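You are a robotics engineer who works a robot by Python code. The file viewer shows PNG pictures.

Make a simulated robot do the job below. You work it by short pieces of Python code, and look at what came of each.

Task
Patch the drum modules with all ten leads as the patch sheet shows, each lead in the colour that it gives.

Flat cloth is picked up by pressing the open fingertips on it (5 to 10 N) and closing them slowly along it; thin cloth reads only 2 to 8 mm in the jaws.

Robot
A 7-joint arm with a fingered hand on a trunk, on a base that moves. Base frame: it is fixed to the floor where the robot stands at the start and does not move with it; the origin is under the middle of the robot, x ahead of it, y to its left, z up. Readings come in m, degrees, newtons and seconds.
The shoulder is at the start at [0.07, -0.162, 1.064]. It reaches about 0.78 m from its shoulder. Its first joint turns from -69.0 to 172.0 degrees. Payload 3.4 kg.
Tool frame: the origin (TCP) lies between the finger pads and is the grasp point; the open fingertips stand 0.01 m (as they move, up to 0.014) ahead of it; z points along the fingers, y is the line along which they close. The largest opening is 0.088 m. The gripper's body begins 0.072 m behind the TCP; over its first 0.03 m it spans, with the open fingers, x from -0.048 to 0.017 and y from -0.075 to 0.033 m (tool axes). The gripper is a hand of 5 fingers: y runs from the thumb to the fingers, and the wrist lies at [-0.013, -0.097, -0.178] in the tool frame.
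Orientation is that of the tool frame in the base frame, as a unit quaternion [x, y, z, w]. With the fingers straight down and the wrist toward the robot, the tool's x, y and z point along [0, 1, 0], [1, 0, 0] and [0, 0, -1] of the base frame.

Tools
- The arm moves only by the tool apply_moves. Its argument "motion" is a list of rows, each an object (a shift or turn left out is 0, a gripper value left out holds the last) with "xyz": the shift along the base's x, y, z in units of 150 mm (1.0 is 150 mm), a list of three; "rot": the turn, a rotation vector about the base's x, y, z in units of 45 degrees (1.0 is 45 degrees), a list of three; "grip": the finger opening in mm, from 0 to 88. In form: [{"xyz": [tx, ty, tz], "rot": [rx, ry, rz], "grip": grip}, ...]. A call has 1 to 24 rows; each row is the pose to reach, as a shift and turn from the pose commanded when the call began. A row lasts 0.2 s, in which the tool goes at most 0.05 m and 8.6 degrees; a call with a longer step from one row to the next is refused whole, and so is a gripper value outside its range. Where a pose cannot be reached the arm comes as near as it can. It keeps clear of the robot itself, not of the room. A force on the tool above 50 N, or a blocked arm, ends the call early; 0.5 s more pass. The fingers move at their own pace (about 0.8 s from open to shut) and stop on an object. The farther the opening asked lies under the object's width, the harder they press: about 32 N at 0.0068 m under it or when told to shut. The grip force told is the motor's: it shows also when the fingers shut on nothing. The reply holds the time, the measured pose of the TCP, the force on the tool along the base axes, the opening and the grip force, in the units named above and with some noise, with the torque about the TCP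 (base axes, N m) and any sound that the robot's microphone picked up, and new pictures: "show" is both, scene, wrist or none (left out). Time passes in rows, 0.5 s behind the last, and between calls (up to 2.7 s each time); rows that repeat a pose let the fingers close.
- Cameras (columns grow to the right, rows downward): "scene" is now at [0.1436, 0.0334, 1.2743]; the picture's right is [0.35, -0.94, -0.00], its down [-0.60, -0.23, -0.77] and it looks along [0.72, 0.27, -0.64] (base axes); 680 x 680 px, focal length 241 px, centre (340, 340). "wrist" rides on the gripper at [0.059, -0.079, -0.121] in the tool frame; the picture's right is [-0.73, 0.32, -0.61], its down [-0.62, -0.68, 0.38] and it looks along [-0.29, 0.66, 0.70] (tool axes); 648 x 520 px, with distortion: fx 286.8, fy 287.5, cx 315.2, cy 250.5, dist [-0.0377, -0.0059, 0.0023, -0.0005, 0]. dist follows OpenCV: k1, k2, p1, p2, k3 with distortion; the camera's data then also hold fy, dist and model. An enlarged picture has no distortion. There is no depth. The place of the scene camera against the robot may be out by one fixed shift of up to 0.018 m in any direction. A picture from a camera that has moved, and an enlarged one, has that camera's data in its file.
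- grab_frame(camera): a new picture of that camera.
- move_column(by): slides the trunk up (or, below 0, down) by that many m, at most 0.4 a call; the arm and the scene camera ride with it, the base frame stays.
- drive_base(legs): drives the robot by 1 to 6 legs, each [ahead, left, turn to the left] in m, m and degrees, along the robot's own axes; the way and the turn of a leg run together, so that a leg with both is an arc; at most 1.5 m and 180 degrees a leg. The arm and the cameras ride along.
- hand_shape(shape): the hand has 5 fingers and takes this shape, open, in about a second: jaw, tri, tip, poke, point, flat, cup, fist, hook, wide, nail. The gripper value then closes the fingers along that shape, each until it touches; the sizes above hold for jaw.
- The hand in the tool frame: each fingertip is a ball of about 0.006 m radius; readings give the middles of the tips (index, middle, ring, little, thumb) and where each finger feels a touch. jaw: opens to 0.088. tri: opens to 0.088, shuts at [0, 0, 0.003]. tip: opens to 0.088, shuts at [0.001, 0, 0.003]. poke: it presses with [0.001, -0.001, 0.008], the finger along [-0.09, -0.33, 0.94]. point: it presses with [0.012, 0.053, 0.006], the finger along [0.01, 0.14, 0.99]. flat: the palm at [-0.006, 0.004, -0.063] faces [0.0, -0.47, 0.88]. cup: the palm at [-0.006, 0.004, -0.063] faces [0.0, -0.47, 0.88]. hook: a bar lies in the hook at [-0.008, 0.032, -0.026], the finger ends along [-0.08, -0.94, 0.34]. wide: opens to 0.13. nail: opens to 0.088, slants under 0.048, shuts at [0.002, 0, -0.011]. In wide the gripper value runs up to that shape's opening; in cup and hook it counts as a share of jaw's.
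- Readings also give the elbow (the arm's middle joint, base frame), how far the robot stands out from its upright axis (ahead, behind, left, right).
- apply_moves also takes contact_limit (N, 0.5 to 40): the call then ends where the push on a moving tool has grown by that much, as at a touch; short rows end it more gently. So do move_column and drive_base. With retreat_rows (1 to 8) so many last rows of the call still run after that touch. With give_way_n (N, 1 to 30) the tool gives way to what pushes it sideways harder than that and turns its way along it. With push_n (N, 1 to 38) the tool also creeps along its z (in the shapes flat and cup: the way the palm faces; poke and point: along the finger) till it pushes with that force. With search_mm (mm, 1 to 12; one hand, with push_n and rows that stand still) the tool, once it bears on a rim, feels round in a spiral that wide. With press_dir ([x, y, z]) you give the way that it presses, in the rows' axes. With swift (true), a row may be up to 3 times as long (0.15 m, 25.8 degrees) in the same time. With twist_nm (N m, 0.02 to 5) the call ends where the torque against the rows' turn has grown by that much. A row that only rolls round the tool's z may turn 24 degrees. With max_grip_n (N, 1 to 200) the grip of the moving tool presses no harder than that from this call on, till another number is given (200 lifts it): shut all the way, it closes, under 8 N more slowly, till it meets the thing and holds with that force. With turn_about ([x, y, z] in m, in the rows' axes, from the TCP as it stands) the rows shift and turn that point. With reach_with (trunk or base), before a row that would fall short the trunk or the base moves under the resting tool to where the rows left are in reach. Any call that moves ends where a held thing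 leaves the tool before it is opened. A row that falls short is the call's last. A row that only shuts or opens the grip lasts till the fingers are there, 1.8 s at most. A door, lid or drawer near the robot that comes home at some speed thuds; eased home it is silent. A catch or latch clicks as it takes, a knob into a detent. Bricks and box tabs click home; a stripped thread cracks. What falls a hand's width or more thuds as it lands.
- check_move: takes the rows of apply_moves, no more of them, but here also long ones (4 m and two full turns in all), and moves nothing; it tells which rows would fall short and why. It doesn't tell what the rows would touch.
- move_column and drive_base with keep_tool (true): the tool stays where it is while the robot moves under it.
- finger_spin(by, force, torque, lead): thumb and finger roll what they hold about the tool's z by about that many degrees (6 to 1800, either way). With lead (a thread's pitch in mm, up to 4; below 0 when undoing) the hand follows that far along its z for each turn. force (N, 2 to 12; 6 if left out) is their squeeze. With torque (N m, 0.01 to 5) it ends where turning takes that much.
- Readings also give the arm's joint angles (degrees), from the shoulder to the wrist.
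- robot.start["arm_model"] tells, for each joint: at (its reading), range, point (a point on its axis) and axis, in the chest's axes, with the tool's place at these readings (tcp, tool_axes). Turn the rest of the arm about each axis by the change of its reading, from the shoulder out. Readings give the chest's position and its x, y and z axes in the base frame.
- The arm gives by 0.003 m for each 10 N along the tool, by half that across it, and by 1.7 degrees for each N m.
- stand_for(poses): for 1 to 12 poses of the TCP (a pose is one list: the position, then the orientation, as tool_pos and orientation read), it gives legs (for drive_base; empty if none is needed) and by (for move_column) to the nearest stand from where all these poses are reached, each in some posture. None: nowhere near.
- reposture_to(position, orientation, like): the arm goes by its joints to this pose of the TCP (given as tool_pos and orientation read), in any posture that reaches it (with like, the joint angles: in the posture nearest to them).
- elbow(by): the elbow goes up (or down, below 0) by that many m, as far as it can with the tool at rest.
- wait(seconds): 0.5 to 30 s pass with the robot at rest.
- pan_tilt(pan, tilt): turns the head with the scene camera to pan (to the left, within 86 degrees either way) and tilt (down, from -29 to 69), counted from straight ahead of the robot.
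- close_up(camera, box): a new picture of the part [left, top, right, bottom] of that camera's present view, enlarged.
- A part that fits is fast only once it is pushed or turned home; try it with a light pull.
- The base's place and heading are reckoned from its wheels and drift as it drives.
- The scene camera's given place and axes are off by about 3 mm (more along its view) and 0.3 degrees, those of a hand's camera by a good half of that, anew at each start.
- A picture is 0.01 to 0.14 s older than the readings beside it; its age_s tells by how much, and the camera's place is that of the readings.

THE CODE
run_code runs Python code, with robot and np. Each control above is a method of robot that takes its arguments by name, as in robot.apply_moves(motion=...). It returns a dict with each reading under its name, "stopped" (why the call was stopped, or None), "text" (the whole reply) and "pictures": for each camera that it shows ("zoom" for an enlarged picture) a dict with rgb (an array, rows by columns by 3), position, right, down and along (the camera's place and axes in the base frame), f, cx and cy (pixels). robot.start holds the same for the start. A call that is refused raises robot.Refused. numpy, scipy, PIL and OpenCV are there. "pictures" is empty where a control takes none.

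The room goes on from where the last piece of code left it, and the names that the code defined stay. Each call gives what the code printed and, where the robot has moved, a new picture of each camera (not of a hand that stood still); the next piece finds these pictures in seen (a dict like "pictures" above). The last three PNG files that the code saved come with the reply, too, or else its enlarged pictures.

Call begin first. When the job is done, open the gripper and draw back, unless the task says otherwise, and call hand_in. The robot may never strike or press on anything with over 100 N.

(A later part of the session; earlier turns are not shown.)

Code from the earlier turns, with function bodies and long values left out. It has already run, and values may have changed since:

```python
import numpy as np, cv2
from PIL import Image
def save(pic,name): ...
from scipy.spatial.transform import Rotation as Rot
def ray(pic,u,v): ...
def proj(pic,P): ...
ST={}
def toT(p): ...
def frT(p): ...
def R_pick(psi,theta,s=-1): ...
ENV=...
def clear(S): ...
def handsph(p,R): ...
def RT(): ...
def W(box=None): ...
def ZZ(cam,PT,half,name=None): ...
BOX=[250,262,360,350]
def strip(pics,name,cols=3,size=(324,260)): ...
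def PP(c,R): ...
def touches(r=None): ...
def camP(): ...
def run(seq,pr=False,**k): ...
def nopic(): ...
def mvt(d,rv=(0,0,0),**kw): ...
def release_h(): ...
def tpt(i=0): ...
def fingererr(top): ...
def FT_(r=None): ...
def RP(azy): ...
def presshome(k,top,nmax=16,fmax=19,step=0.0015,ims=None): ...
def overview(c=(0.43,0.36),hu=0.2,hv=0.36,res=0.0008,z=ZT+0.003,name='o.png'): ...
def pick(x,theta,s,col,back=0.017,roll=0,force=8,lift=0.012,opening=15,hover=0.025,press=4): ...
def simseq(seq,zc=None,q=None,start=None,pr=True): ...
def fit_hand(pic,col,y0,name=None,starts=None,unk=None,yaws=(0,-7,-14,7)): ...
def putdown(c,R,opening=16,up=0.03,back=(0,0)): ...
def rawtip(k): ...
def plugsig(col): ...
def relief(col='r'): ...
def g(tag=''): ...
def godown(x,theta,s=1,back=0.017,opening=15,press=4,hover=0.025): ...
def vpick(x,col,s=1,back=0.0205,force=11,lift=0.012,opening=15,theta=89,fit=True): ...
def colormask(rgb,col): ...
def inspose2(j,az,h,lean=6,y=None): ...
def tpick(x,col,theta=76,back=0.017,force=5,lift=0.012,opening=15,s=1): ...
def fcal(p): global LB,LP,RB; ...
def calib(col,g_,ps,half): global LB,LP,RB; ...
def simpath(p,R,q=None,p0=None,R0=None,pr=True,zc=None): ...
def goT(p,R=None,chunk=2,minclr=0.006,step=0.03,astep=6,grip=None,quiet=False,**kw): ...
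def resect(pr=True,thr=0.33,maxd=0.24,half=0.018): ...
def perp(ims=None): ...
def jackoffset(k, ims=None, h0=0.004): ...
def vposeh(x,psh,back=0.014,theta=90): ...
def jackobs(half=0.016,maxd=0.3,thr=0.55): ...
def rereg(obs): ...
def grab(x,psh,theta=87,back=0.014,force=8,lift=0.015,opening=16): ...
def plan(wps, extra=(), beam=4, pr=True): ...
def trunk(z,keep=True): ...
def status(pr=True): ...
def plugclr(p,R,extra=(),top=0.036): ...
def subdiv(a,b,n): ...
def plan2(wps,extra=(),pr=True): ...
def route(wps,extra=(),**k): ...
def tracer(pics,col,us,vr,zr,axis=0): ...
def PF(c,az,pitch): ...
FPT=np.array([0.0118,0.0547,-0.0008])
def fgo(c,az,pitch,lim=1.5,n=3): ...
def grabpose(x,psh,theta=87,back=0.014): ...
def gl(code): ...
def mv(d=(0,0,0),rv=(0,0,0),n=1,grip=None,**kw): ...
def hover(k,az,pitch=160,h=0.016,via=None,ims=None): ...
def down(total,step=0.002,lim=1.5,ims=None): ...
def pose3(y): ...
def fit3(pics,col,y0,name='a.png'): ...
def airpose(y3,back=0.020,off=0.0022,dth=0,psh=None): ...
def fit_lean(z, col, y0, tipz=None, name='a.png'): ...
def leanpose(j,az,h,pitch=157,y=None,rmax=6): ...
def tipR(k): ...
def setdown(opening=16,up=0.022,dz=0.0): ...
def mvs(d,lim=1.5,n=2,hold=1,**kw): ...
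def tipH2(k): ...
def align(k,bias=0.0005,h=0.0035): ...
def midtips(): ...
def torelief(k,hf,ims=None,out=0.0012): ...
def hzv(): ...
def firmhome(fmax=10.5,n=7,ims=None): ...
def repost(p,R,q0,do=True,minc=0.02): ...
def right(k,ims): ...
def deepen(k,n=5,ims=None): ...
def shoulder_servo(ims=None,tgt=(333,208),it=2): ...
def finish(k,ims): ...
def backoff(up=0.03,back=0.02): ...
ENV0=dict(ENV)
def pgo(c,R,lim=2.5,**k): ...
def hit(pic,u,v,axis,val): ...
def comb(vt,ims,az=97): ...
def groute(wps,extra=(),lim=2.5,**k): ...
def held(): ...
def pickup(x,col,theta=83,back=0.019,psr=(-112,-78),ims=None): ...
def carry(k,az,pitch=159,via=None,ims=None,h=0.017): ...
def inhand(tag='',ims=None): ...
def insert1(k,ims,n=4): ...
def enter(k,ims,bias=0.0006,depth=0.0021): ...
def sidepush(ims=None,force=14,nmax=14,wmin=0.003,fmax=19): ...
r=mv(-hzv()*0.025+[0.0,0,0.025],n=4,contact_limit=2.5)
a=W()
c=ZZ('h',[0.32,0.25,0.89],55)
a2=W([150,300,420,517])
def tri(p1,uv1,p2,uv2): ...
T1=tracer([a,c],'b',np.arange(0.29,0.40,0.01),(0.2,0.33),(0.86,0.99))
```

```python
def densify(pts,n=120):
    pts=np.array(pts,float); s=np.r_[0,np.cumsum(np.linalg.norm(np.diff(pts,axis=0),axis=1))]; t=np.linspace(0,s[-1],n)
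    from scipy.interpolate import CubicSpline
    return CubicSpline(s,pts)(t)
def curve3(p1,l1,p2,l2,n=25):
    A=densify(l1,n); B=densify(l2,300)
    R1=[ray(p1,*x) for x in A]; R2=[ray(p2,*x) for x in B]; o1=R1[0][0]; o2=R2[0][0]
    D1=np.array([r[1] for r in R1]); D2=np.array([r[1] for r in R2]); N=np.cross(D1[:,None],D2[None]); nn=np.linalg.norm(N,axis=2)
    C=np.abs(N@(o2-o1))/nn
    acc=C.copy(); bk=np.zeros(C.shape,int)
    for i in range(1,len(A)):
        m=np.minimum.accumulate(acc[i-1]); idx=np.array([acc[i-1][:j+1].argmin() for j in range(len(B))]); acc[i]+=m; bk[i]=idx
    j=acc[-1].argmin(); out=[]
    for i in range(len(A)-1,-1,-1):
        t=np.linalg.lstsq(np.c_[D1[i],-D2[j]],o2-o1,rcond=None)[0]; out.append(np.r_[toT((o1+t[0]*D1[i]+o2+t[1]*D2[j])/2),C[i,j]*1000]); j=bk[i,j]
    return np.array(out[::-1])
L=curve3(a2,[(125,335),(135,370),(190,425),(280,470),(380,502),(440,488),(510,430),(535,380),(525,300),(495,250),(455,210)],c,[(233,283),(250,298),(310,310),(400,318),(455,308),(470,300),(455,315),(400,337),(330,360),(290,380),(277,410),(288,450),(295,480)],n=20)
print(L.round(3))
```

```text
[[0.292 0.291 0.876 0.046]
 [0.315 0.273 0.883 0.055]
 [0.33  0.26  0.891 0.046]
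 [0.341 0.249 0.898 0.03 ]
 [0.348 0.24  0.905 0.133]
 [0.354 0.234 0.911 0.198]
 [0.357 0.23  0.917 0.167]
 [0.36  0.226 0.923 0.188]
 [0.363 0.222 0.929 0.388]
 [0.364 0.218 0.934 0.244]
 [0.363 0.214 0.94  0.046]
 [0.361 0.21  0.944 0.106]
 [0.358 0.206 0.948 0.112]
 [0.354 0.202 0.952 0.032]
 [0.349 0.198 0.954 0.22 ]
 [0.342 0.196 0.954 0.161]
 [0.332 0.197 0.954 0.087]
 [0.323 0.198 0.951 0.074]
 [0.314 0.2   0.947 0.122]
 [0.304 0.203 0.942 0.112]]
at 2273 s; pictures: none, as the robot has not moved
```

```python
r=mv([0.0,-0.025,0.03],n=4,contact_limit=2.5); print(r['stopped'])
Pc=np.array([0.340,0.1965,0.954]); R0_=R_pick(180,90,1)
wps=[PP([0.32,0.15,0.99],R_pick(-80,135,1)),PP([0.335,0.18,1.0],R_pick(-130,95,1)),PP(Pc+[0,0,0.03],R0_)]
ex=[PP(Pc,R0_),PP([0.29,0.212,0.967],R_pick(-140,90,1)),PP([0.225,0.225,0.945],R_pick(-100,90,1))]
print([clear(handsph(*e)) for e in ex])
route(wps,ex); mv(grip=24,max_grip_n=5)
a=W(); c=ZZ('h',[0.32,0.22,0.94],55); save(a,'a.png'); save(c,'c.png')
```

```text
None
[{'wall': 0.215, 'table': 0.147, 'case': 0.101, 'sheet': 0.049, 'lamp': 0.524}, {'wall': 0.206, 'table': 0.16, 'case': 0.114, 'sheet': 0.043, 'lamp': 0.511}, {'wall': 0.247, 'table': 0.138, 'case': 0.096, 'sheet': -0.014, 'lamp': 0.533}]
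Traceback (most recent call last):
  File "code356", line 6, in <module>
    route(wps,ex); mv(grip=24,max_grip_n=5)
    ~~~~~^^^^^^^^
  File "code227", line 27, in route
    if seq is None: raise RuntimeError('no plan')
                    ^^^^^^^^^^^^^^^^^^^^^^^^^^^^^
RuntimeError: no plan
at 2275 s; pictures: scene, wrist
```

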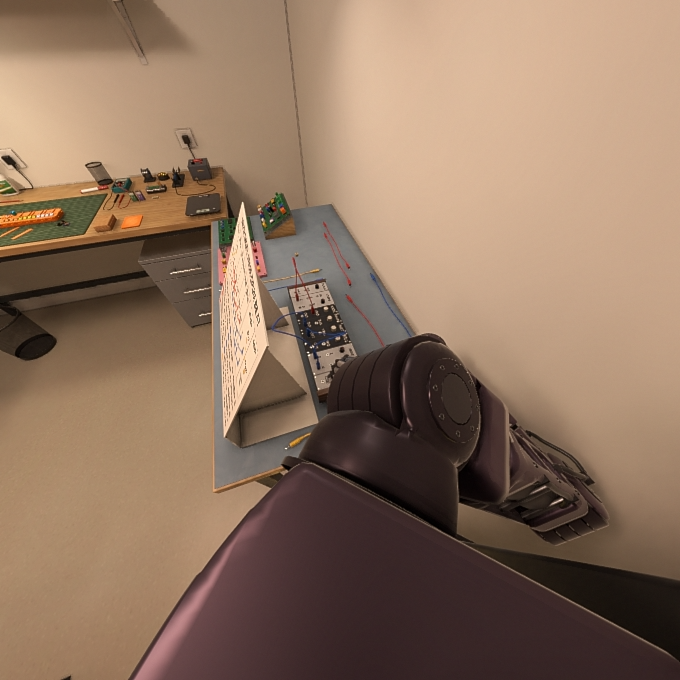

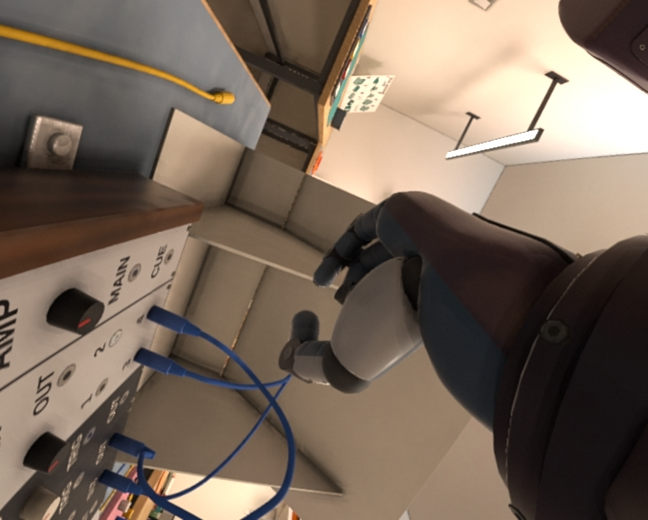

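```python
print(ENV['sheet']); status()
def lean(R,deg): return Rot.from_rotvec([0,deg,0],degrees=True)*R   # top leans to +u
for l0,l1,l2,ps2 in ((0,10,22,-120),(10,20,30,-130),(15,25,30,-150)):
    ex=[PP(Pc,lean(R0_,l0)),PP([0.29,0.212,0.967],lean(R_pick((ps2-180)/2,90,1),l1)),PP([0.228,0.225,0.945],lean(R_pick(ps2,90,1),l2))]
    wps=[PP([0.32,0.15,0.99],R_pick(-80,135,1)),PP([0.335,0.18,1.0],R_pick(-130,95,1)),PP(Pc+[0,0,0.03],lean(R0_,l0))]
    print([clear(handsph(*e))['sheet'] for e in ex]); s=plan2(wps,ex); print(s is not None)
```

```text
([0.05, 0.07, 0.8], [0.212, 0.5, 1.15])
TCP [0.309 0.136 0.933] zc 1.21 J [ -53.    6.   55.  127.  117.  -67. -156.] arm {'wall': 0.028} hand {}
[0.049, 0.053, -0.009]
False
[0.07, 0.061, -0.008]
False
[0.081, 0.067, 0.0]
False
at 2275 s; pictures: none, as the robot has not moved
```

```python
ENV['sheet']=([0.05,0.07,0.8],[0.165,0.5,1.15])
for l0,l1,l2,ps2 in ((10,20,30,-130),):
    ex=[PP(Pc,lean(R0_,l0)),PP([0.29,0.212,0.967],lean(R_pick((ps2-180)/2,90,1),l1)),PP([0.228,0.225,0.945],lean(R_pick(ps2,90,1),l2))]
    wps=[PP([0.30,0.15,0.99],R_pick(-80,135,1)),PP([0.325,0.18,1.0],R_pick(-130,95,1)),PP(Pc+[0,0,0.03],lean(R0_,l0))]
    for n in (1,2,3):
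        s=plan2(wps[:n]); print(n,s is not None)
    s=plan2(wps,ex[:1]); print(s is not None)
    s=plan2(wps,ex); print(s is not None)
ENV['sheet']=ENV0['sheet'] if isinstance(ENV0,dict) else ENV0; print(ENV)
```

```text
plan2 [('z', 1.28), '.'] margin 0.04 t 2.3
1 True
plan2 [('z', 1.28), '.', ('z', 1.42), '.'] margin 0.04 t 6.4
2 True
plan2 [('z', 1.28), '.', ('z', 1.42), '.', '.'] margin 0.04 t 6.9
3 True
plan2 [('z', 1.28), '.', ('z', 1.35), '.', '.'] margin 0.04 t 7.8
True
plan2 [('z', 1.28), '.', ('z', 1.35), '.', '.'] margin 0.04 t 8.0
True
{'wall': ([0.615, -2, 0], [2, 3, 3]), 'table': ([0, 0, 0], [0.62, 1.19, 0.8]), 'case': ([0.26, 0.118, 0.8], [0.397, 0.545, 0.846]), 'sheet': ([0.05, 0.07, 0.8], [0.212, 0.5, 1.15]), 'lamp': ([0.3, 0, 1.69], [0.62, 1.3, 1.9])}
at 2275 s; pictures: none, as the robot has not moved
```

```python
run(s); mv(grip=24,max_grip_n=5)
a=W(); c=ZZ('h',[0.32,0.22,0.94],55); save(a,'a.png'); save(c,'c.png')
def showpts(pic,P,name=None,col=(255,255,0)):
    im=pic['rgb'].copy()
    for p in np.atleast_2d(P):
        u,v=proj(pic,frT(p[:3]))[0]; cv2.circle(im,(int(u),int(v)),3,col,1)
    if name: Image.fromarray(im).save(name)
    return im
showpts(a,L,'a.png')
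```

```text
HALT
t 2285.0 pos [0.6645, 0.071, 0.9825] q [0.727, -0.578, -0.297, -0.22] F [-0.4, 0.2, -0.8] T [0.01, 0.0, -0.02] grip 0.019 0.0 stop None J [-45.7, 4.3, 52.1, 143.8, 70.3, -62.6, -93.0]
  EXTRA ['out of reach, approached as far as the arm can: row 1 (row 1: joint 4 at its end (1 is at the shoulder); short by 0.001 m and 3.0 degrees)', "joints allow a turn about the tool's z of: [0.0, 0.0]", 'stops so far: 1, the hardest at 54 N']
TCP [0.3   0.161 0.982] zc 1.28 J [-46.   4.  52. 144.  70. -63. -93.] arm {} hand {}
Traceback (most recent call last):
  File "code359", line 1, in <module>
    run(s); mv(grip=24,max_grip_n=5)
    ~~~^^^
  File "code112", line 30, in run
    else: goT(p,R,**k)
          ~~~^^^^^^^^^
RuntimeError: halt
at 2285 s; pictures: scene, wrist
```

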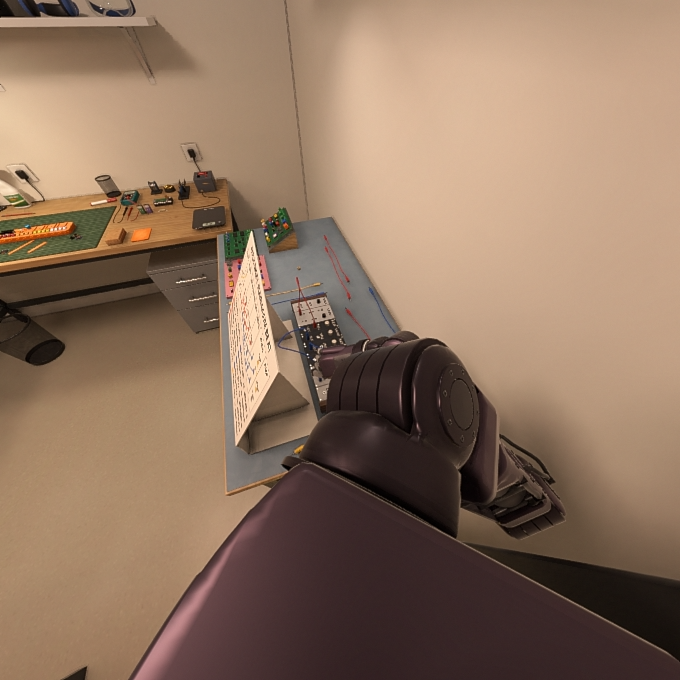

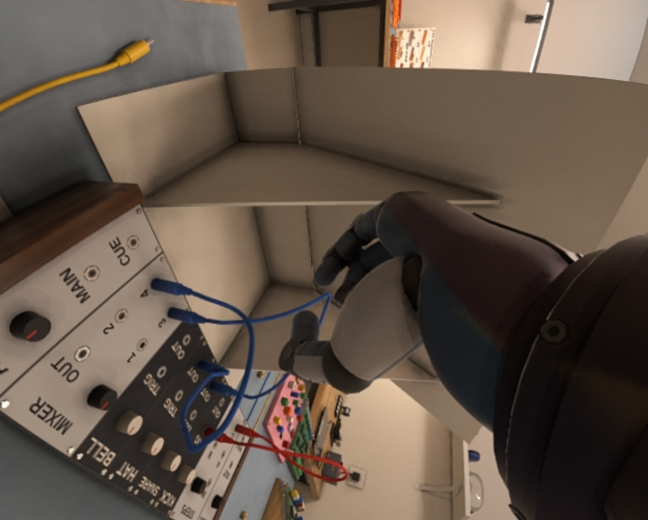

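```python
trunk(1.42); status()
ENV['sheet']=([0.05,0.07,0.8],[0.165,0.5,1.15])
s=plan2(wps[1:],ex); ENV['sheet']=([0.05,0.07,0.8],[0.212,0.5,1.15])
run(s); mv(grip=24,max_grip_n=5)
a=W(); c=ZZ('h',[0.32,0.22,0.94],55); save(c,'c.png')
def showpts(pic,P,name=None,col=(255,255,0)):
    im=pic['rgb'].copy()
    for p in np.atleast_2d(P):
        u,v=proj(pic,frT(p[:3]))[0]; cv2.circle(im,(int(u),int(v)),3,col,1)
    if name: Image.fromarray(im).save(name)
    return im
_=showpts(a,L,'a.png')
```

```text
TCP [0.299 0.161 0.982] zc 1.33 J [ -45.    1.   47.  136.   69.  -58. -103.] arm {} hand {}
plan2 ['.', '.'] margin 0.066 t 5.8
TCP [0.341 0.197 0.972] zc 1.33 J [-30.   2.  50. 138.  25. -78.  18.] arm {} hand {}
at 2300 s; pictures: scene, wrist, c.png, a.png
```

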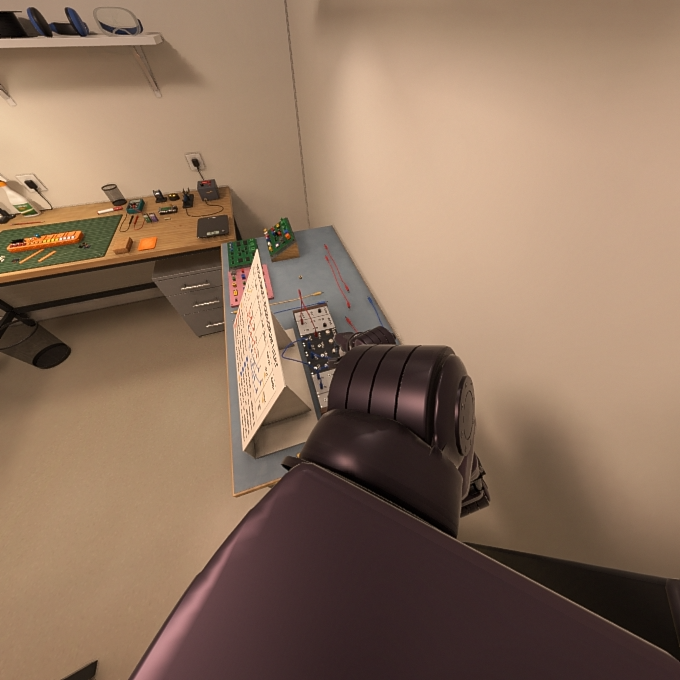

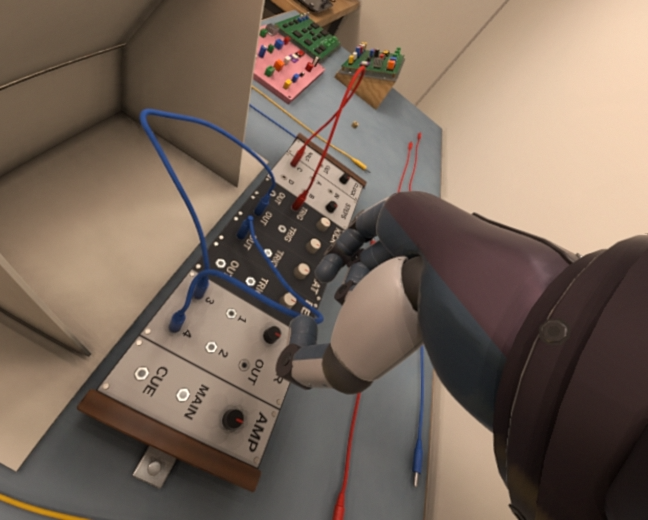

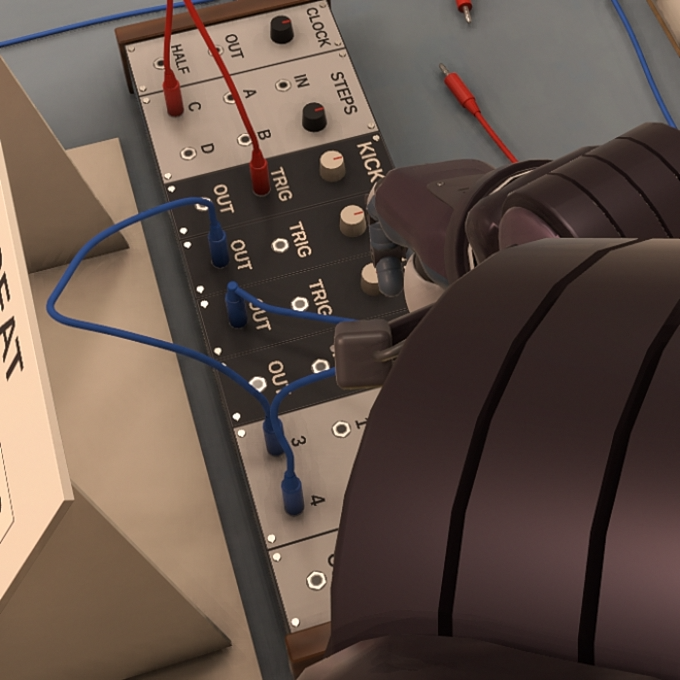

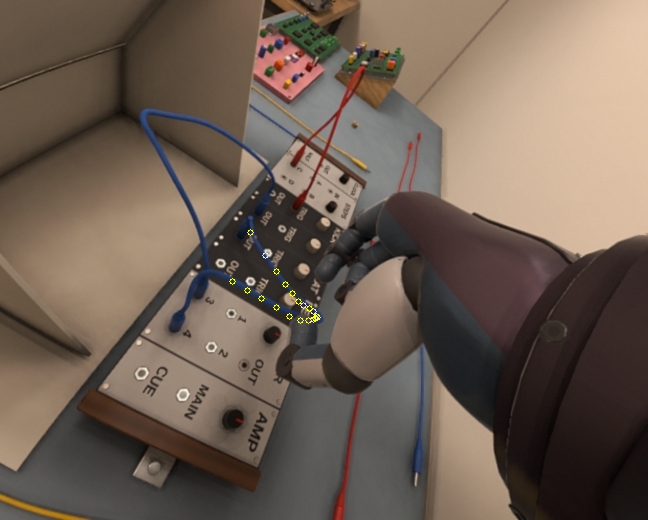

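```python
r=mv(Pc+[0,0.001,-0.001]-camP(),n=5,contact_limit=2); print(r['stopped'],camP(),touches())
save(W(BOX),'a.png'); save(W(),'b.png')
```

```text
None [0.3379 0.1974 0.9529] none
at 2302 s; pictures: scene, wrist, a.png, b.png
```

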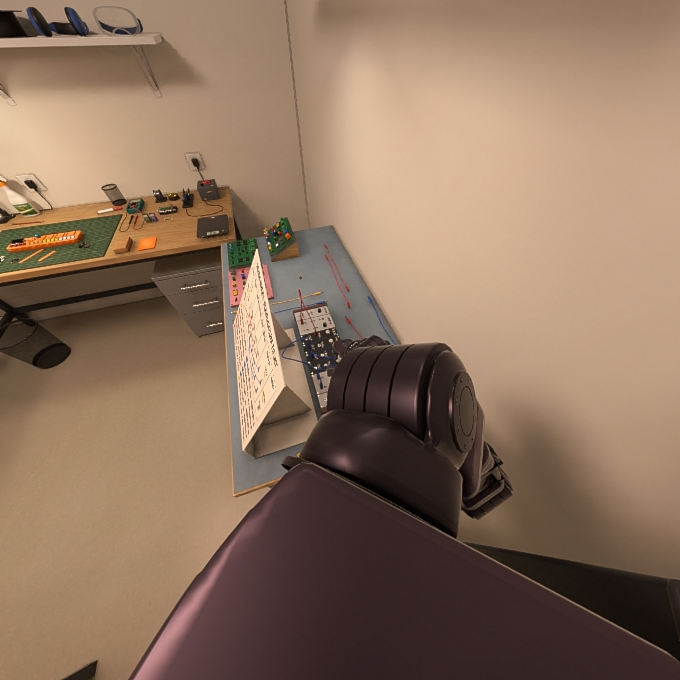

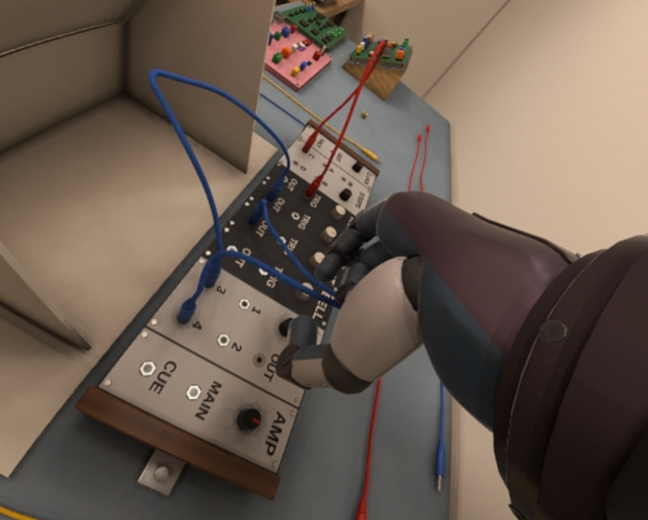

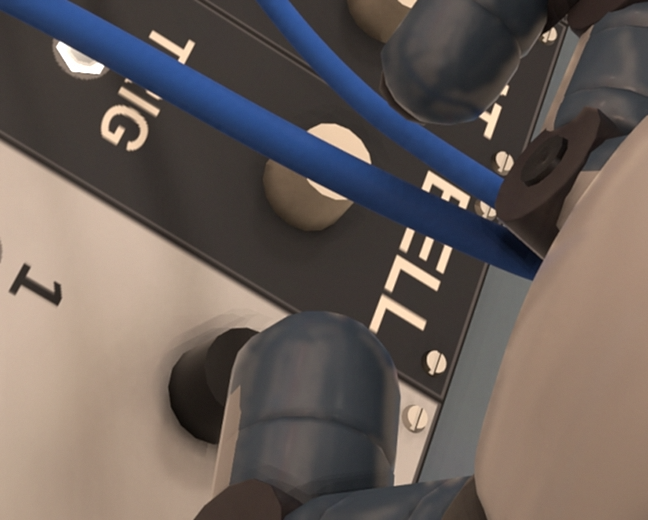

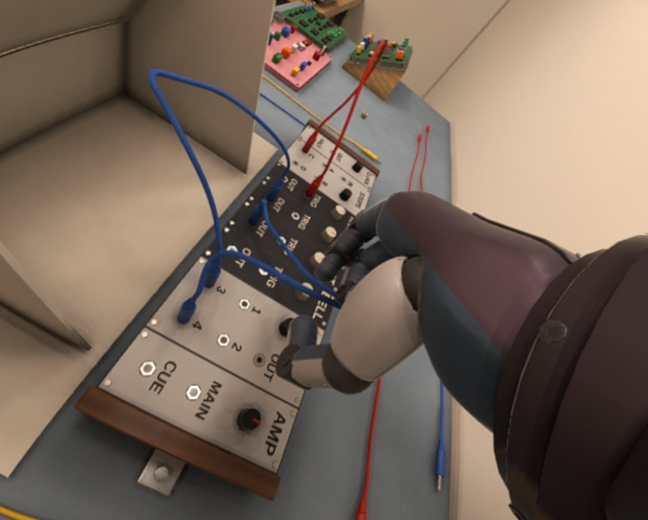

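```python
ims=[]
r=mv(grip=0,n=6,max_grip_n=3); g('shut'); ims.append(W(BOX)); ims.append(W())
ENV['sheet']=([0.05,0.07,0.8],[0.165,0.5,1.15])
ok=pgo([0.315,0.205,0.963],lean(R_pick(-168,90,1),15),lim=2); print(ok,FT_(),ST['r']['grip_width'])
if ok: ok=pgo([0.285,0.213,0.966],lean(R_pick(-152,90,1),20),lim=2); print(ok,FT_(),ST['r']['grip_width'])
ENV['sheet']=([0.05,0.07,0.8],[0.212,0.5,1.15])
ims.append(W()); strip(ims,'a.png',cols=3,size=(432,347)); save(ZZ('h',[0.29,0.24,0.92],55),'c.png')
```

```text
shut w 0.0 N 2.9 Fz -0.2 tips [  4.2   1.6 -10.2] [  1.8 -10.7 -11.1] t None None
True [ 0.5676 -0.3575  0.1   ] 0.0
True [-0.0995  0.0098  0.1   ] 0.0
at 2311 s; pictures: scene, wrist, a.png, c.png
```

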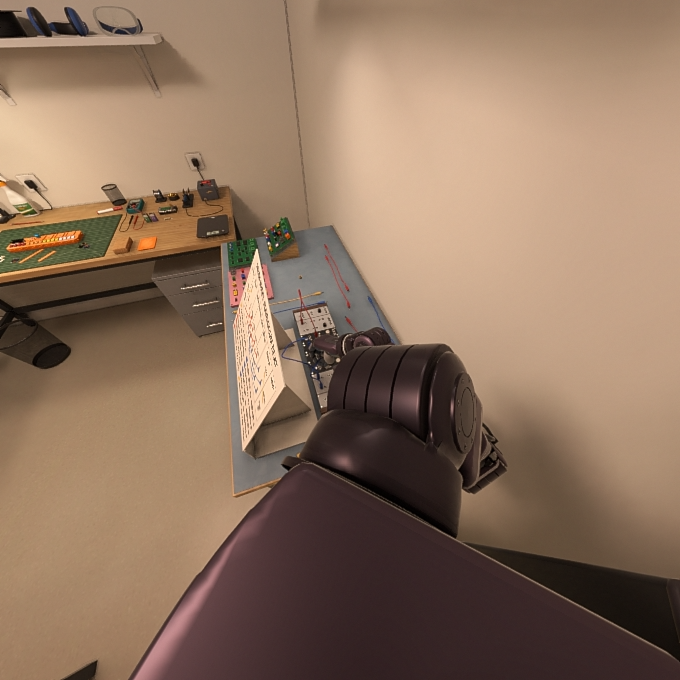

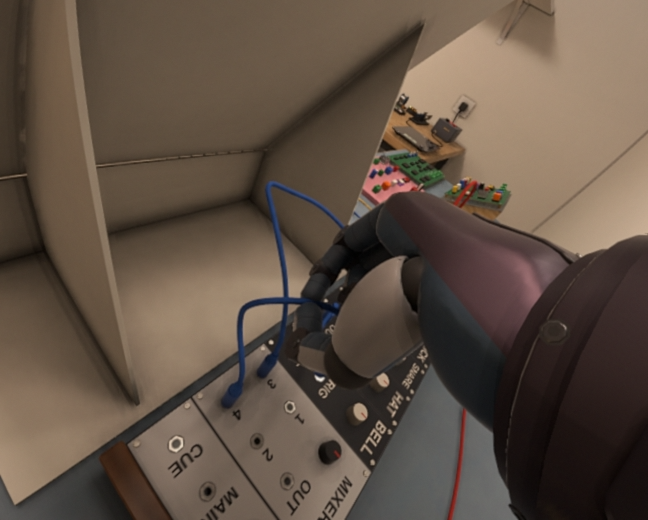

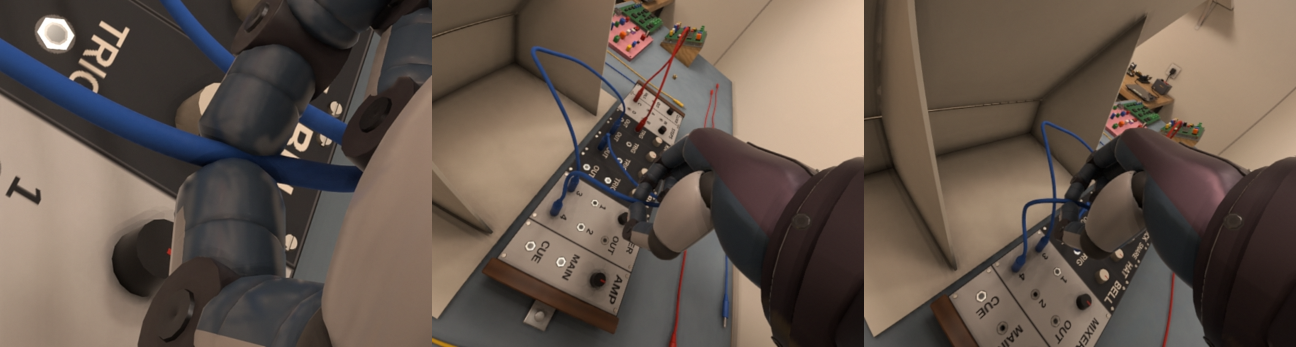

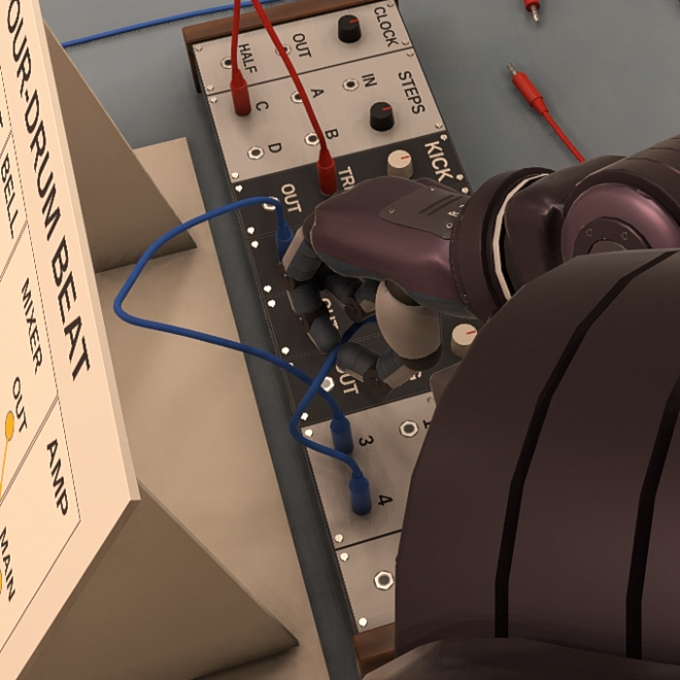

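```python
ENV['sheet']=([0.05,0.07,0.8],[0.165,0.5,1.15])
ok=pgo([0.255,0.222,0.958],lean(R_pick(-130,90,1),26),lim=2); print(ok,FT_())
if ok: ok=pgo([0.226,0.228,0.94],lean(R_pick(-108,90,1),32),lim=2); print(ok,FT_())
status(); ENV['sheet']=([0.05,0.07,0.8],[0.212,0.5,1.15])
save(W(),'a.png'); save(ZZ('h',[0.26,0.25,0.92],55),'c.png')
```

```text
True [-0.0295 -0.2985  0.5   ]
True [-0.4484  0.5467  0.8   ]
TCP [0.221 0.231 0.931] zc 1.33 J [-21.  18.  39.  97.  92. -67. -68.] arm {} hand {}
at 2317 s; pictures: scene, wrist, a.png, c.png
```

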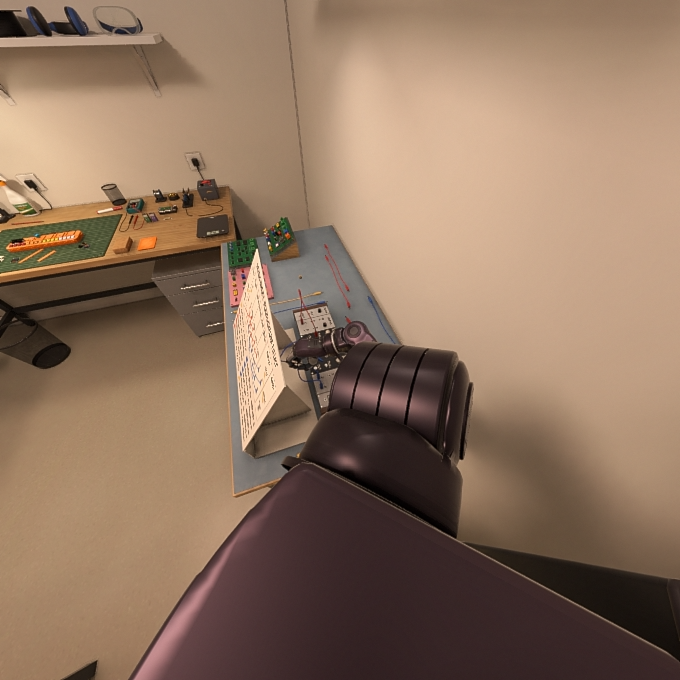

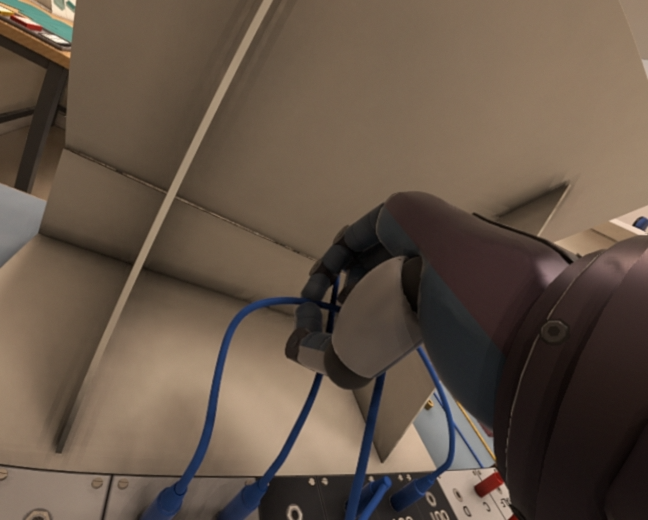

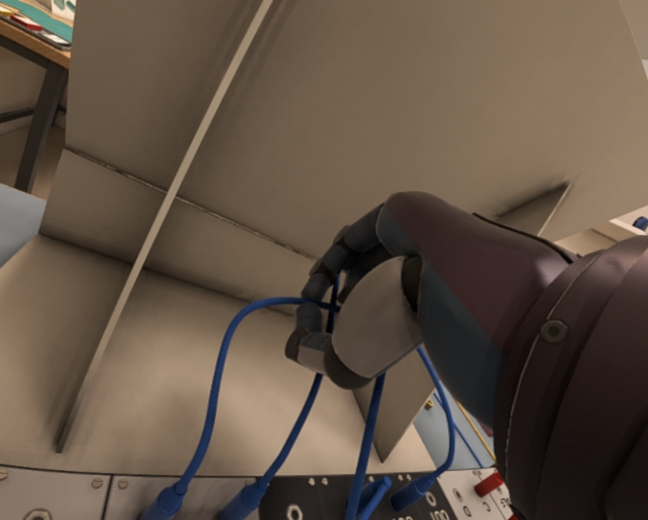

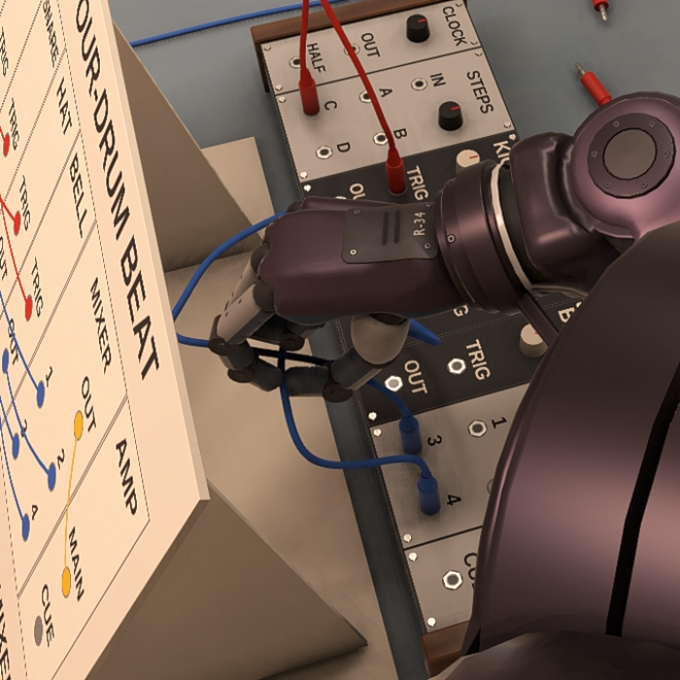

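```python
ENV['sheet']=([0.05,0.07,0.8],[0.15,0.5,1.15])
ok=pgo([0.212,0.236,0.925],lean(R_pick(-82,90,1),34),lim=2); print(ok,FT_())
status(); ENV['sheet']=([0.05,0.07,0.8],[0.212,0.5,1.15])
save(W(),'a.png'); save(ZZ('h',[0.26,0.25,0.92],55),'c.png')
```

```text
True [-0.1794  0.2187  0.6   ]
TCP [0.203 0.237 0.915] zc 1.33 J [-18.  33.  23.  82. 111. -68. -99.] arm {} hand {}
at 2320 s; pictures: scene, wrist, a.png, c.png
```

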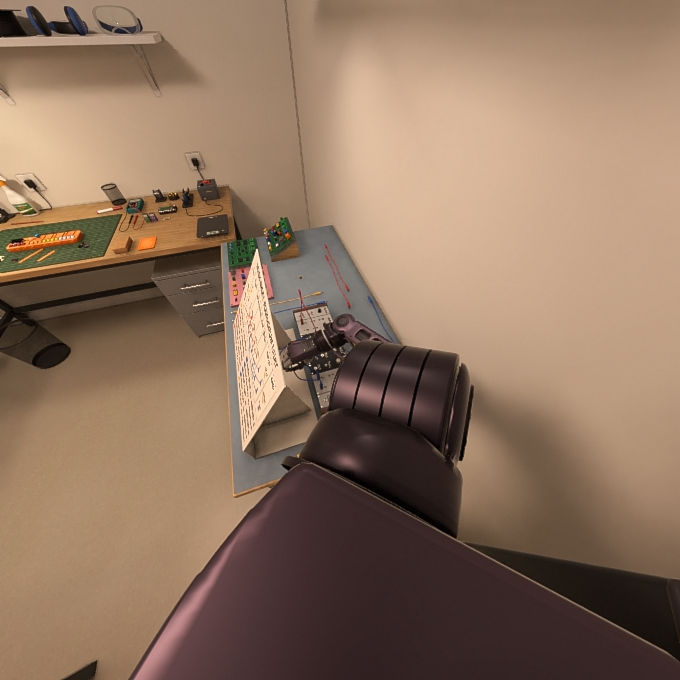

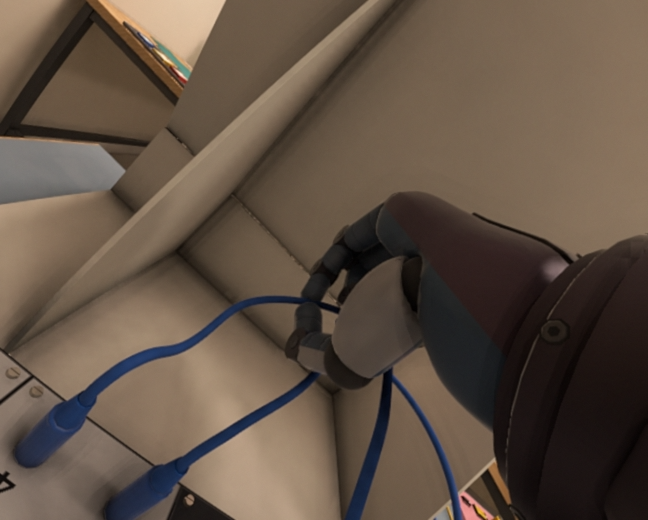

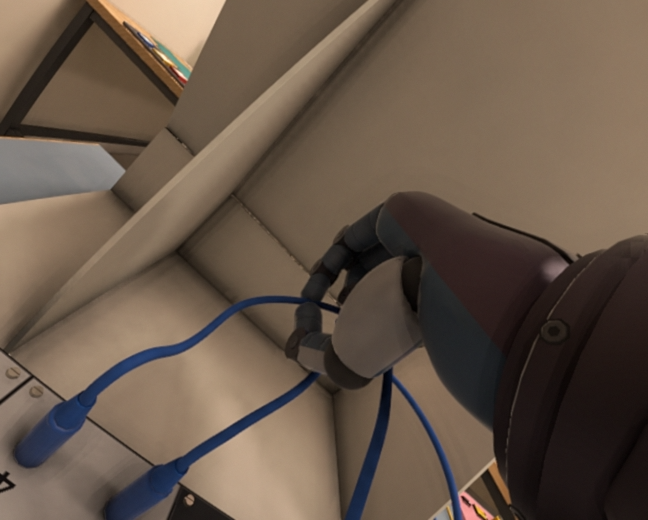

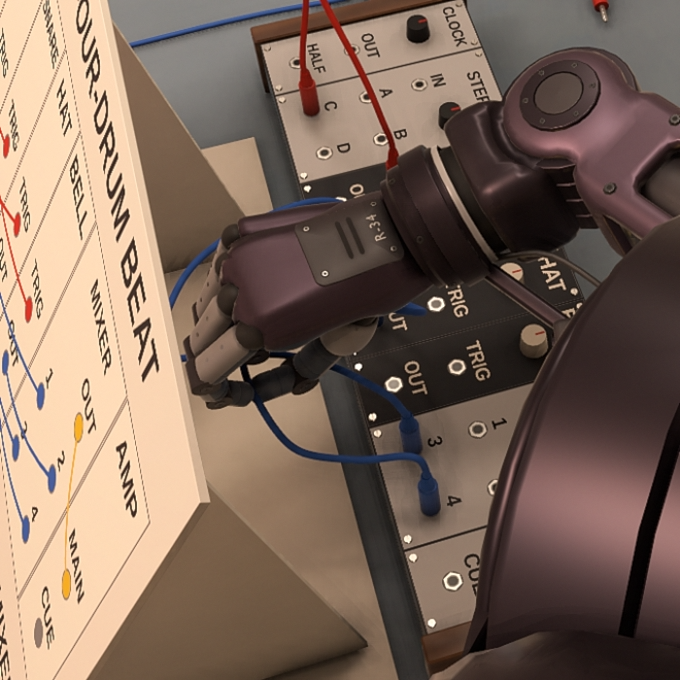

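```python
r=mv(grip=22,n=3,max_grip_n=5); a0=W()
zt=RT().apply([0,0,1]); r=mv(-zt*0.025+[0,0,0.012],n=5,contact_limit=2); print(r['stopped'],FT_()); a1=W()
r=mv([0.015,0,0.03],n=5,contact_limit=2); print(r['stopped'],FT_()); a2=W(); status()
strip([a0,a1,a2],'a.png',size=(432,347)); save(ZZ('h',[0.26,0.25,0.92],55),'c.png')
```

```text
None [-0.1204  0.8158  0.1   ]
None [-0.2985  0.0295 -0.5   ]
TCP [0.233 0.236 0.98 ] zc 1.33 J [-27.  38.  30.  94. 116. -68. -91.] arm {'wall': 0.039} hand {'sheet': -0.0}
at 2325 s; pictures: scene, wrist, a.png, c.png
```

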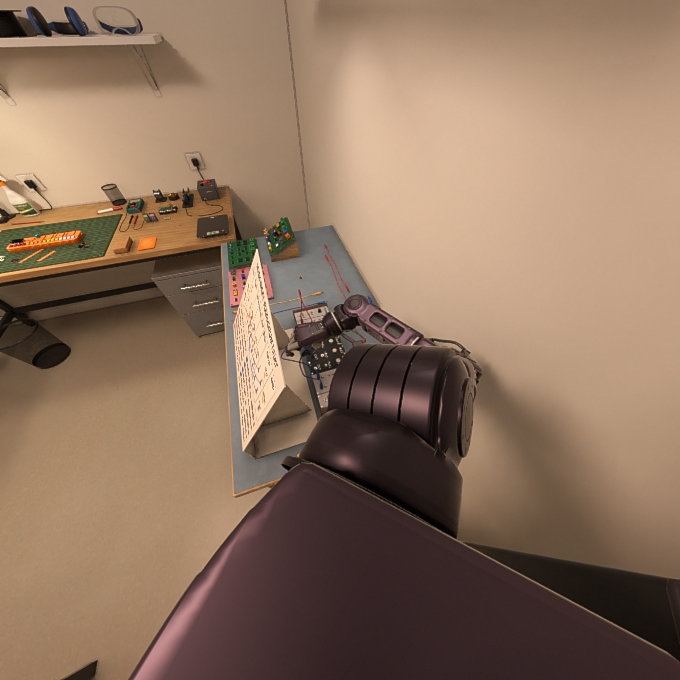

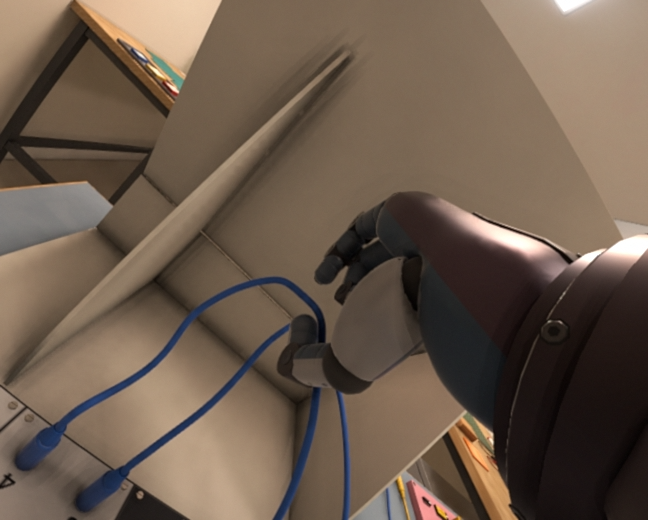

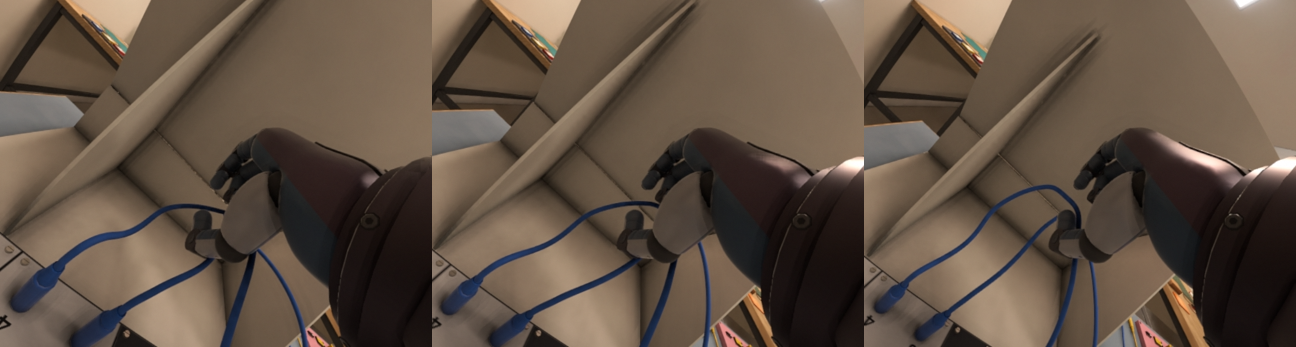

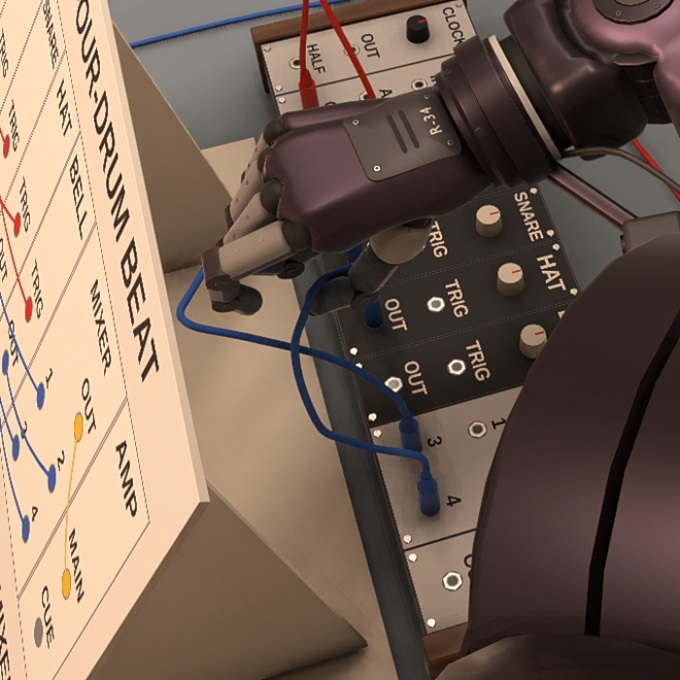

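```python
r=mv([0.0,0,0.02],n=4,contact_limit=2); print(r['stopped'],FT_()); a1=W()
r=mv([0.012,-0.005,0.012],n=4,contact_limit=2); print(r['stopped'],FT_()); a2=W(); status()
strip([a1,a2],'a.png',cols=2,size=(648,520)); save(ZZ('h',[0.26,0.25,0.92],55),'c.png')
```

```text
None [ 0.5271  0.2494 -0.8   ]
stopped in row 4: the force on the tool changed by as much as was asked; the commanded pose now lies on the row's line, as far along as the tool got [-0.3981  0.0393 -2.7   ]
TCP [0.236 0.237 1.001] zc 1.33 J [-30.  40.  33.  98. 117. -68. -88.] arm {'wall': 0.027} hand {'sheet': 0.004}
at 2328 s; pictures: scene, wrist, a.png, c.png
```

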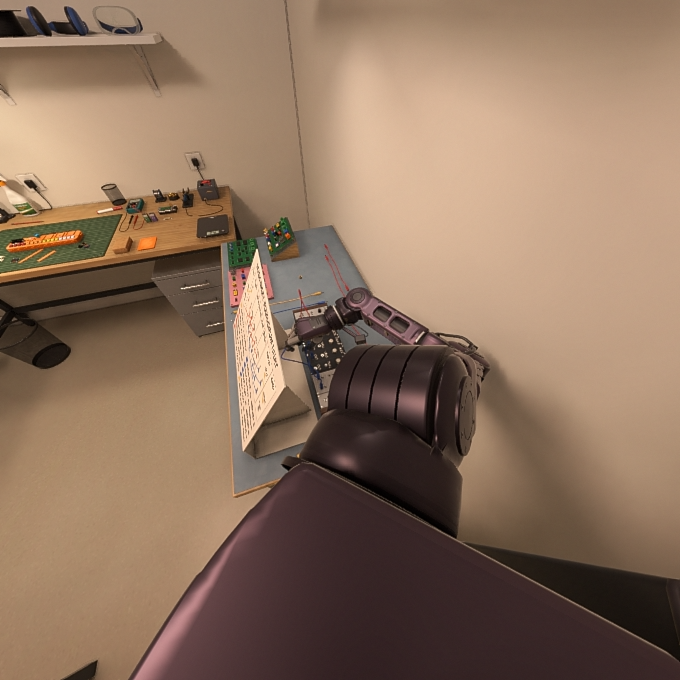

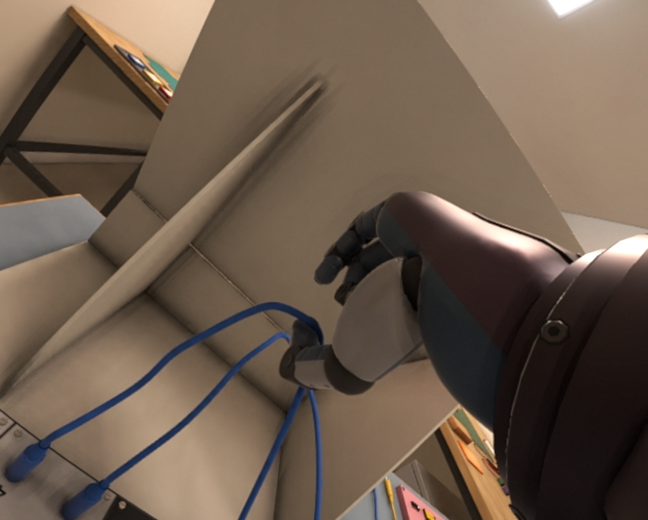

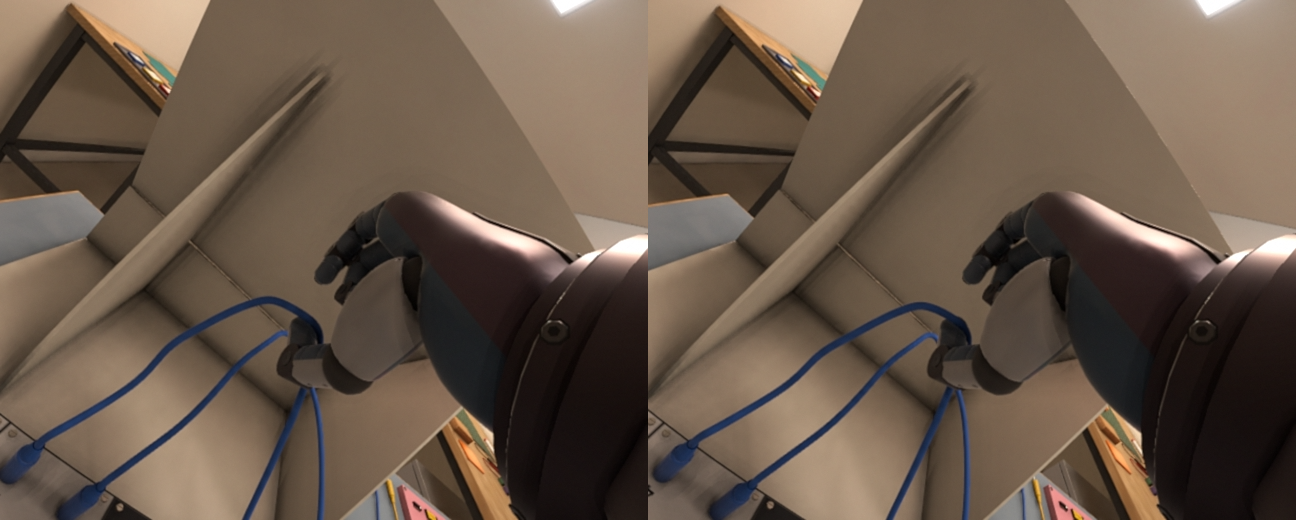

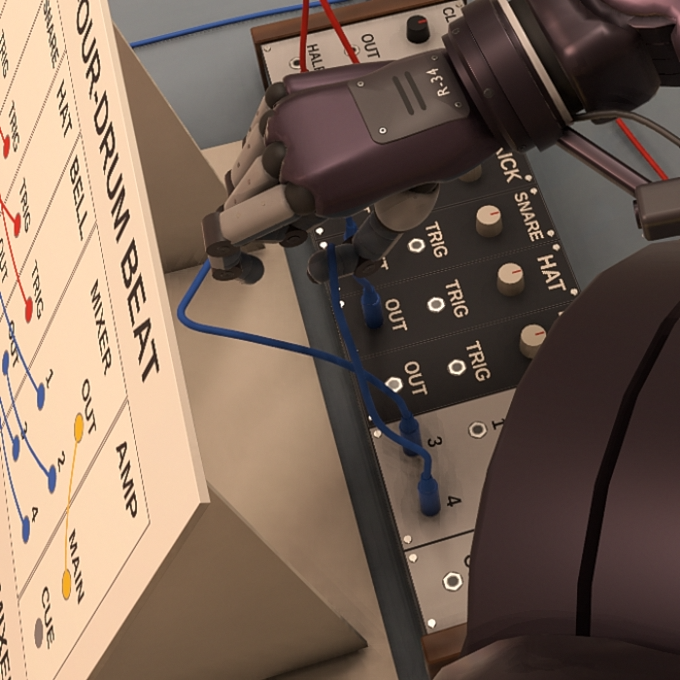

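```python
r=mv([-0.008,0.0,-0.035],n=5,contact_limit=4); print(r['stopped'],FT_()); a1=W()
r=mv(grip=50,n=4,max_grip_n=5); g(''); print(FT_()); a2=W(); status()
strip([a1,a2],'a.png',cols=2,size=(648,520)); save(ZZ('h',[0.26,0.25,0.92],55),'c.png')
```

```text
None [-0.0799  0.2089  0.1   ]
 w 49.9 N 0.0 Fz 0.7 tips [-0.5 30.9 -7.9] [ -0.4 -30.9  -9.3] t None None
[-0.328  -0.2691  0.7   ]
TCP [0.229 0.237 0.968] zc 1.33 J [-26.  38.  29.  92. 116. -68. -93.] arm {'wall': 0.042} hand {'sheet': -0.004}
at 2331 s; pictures: scene, wrist, a.png, c.png
```

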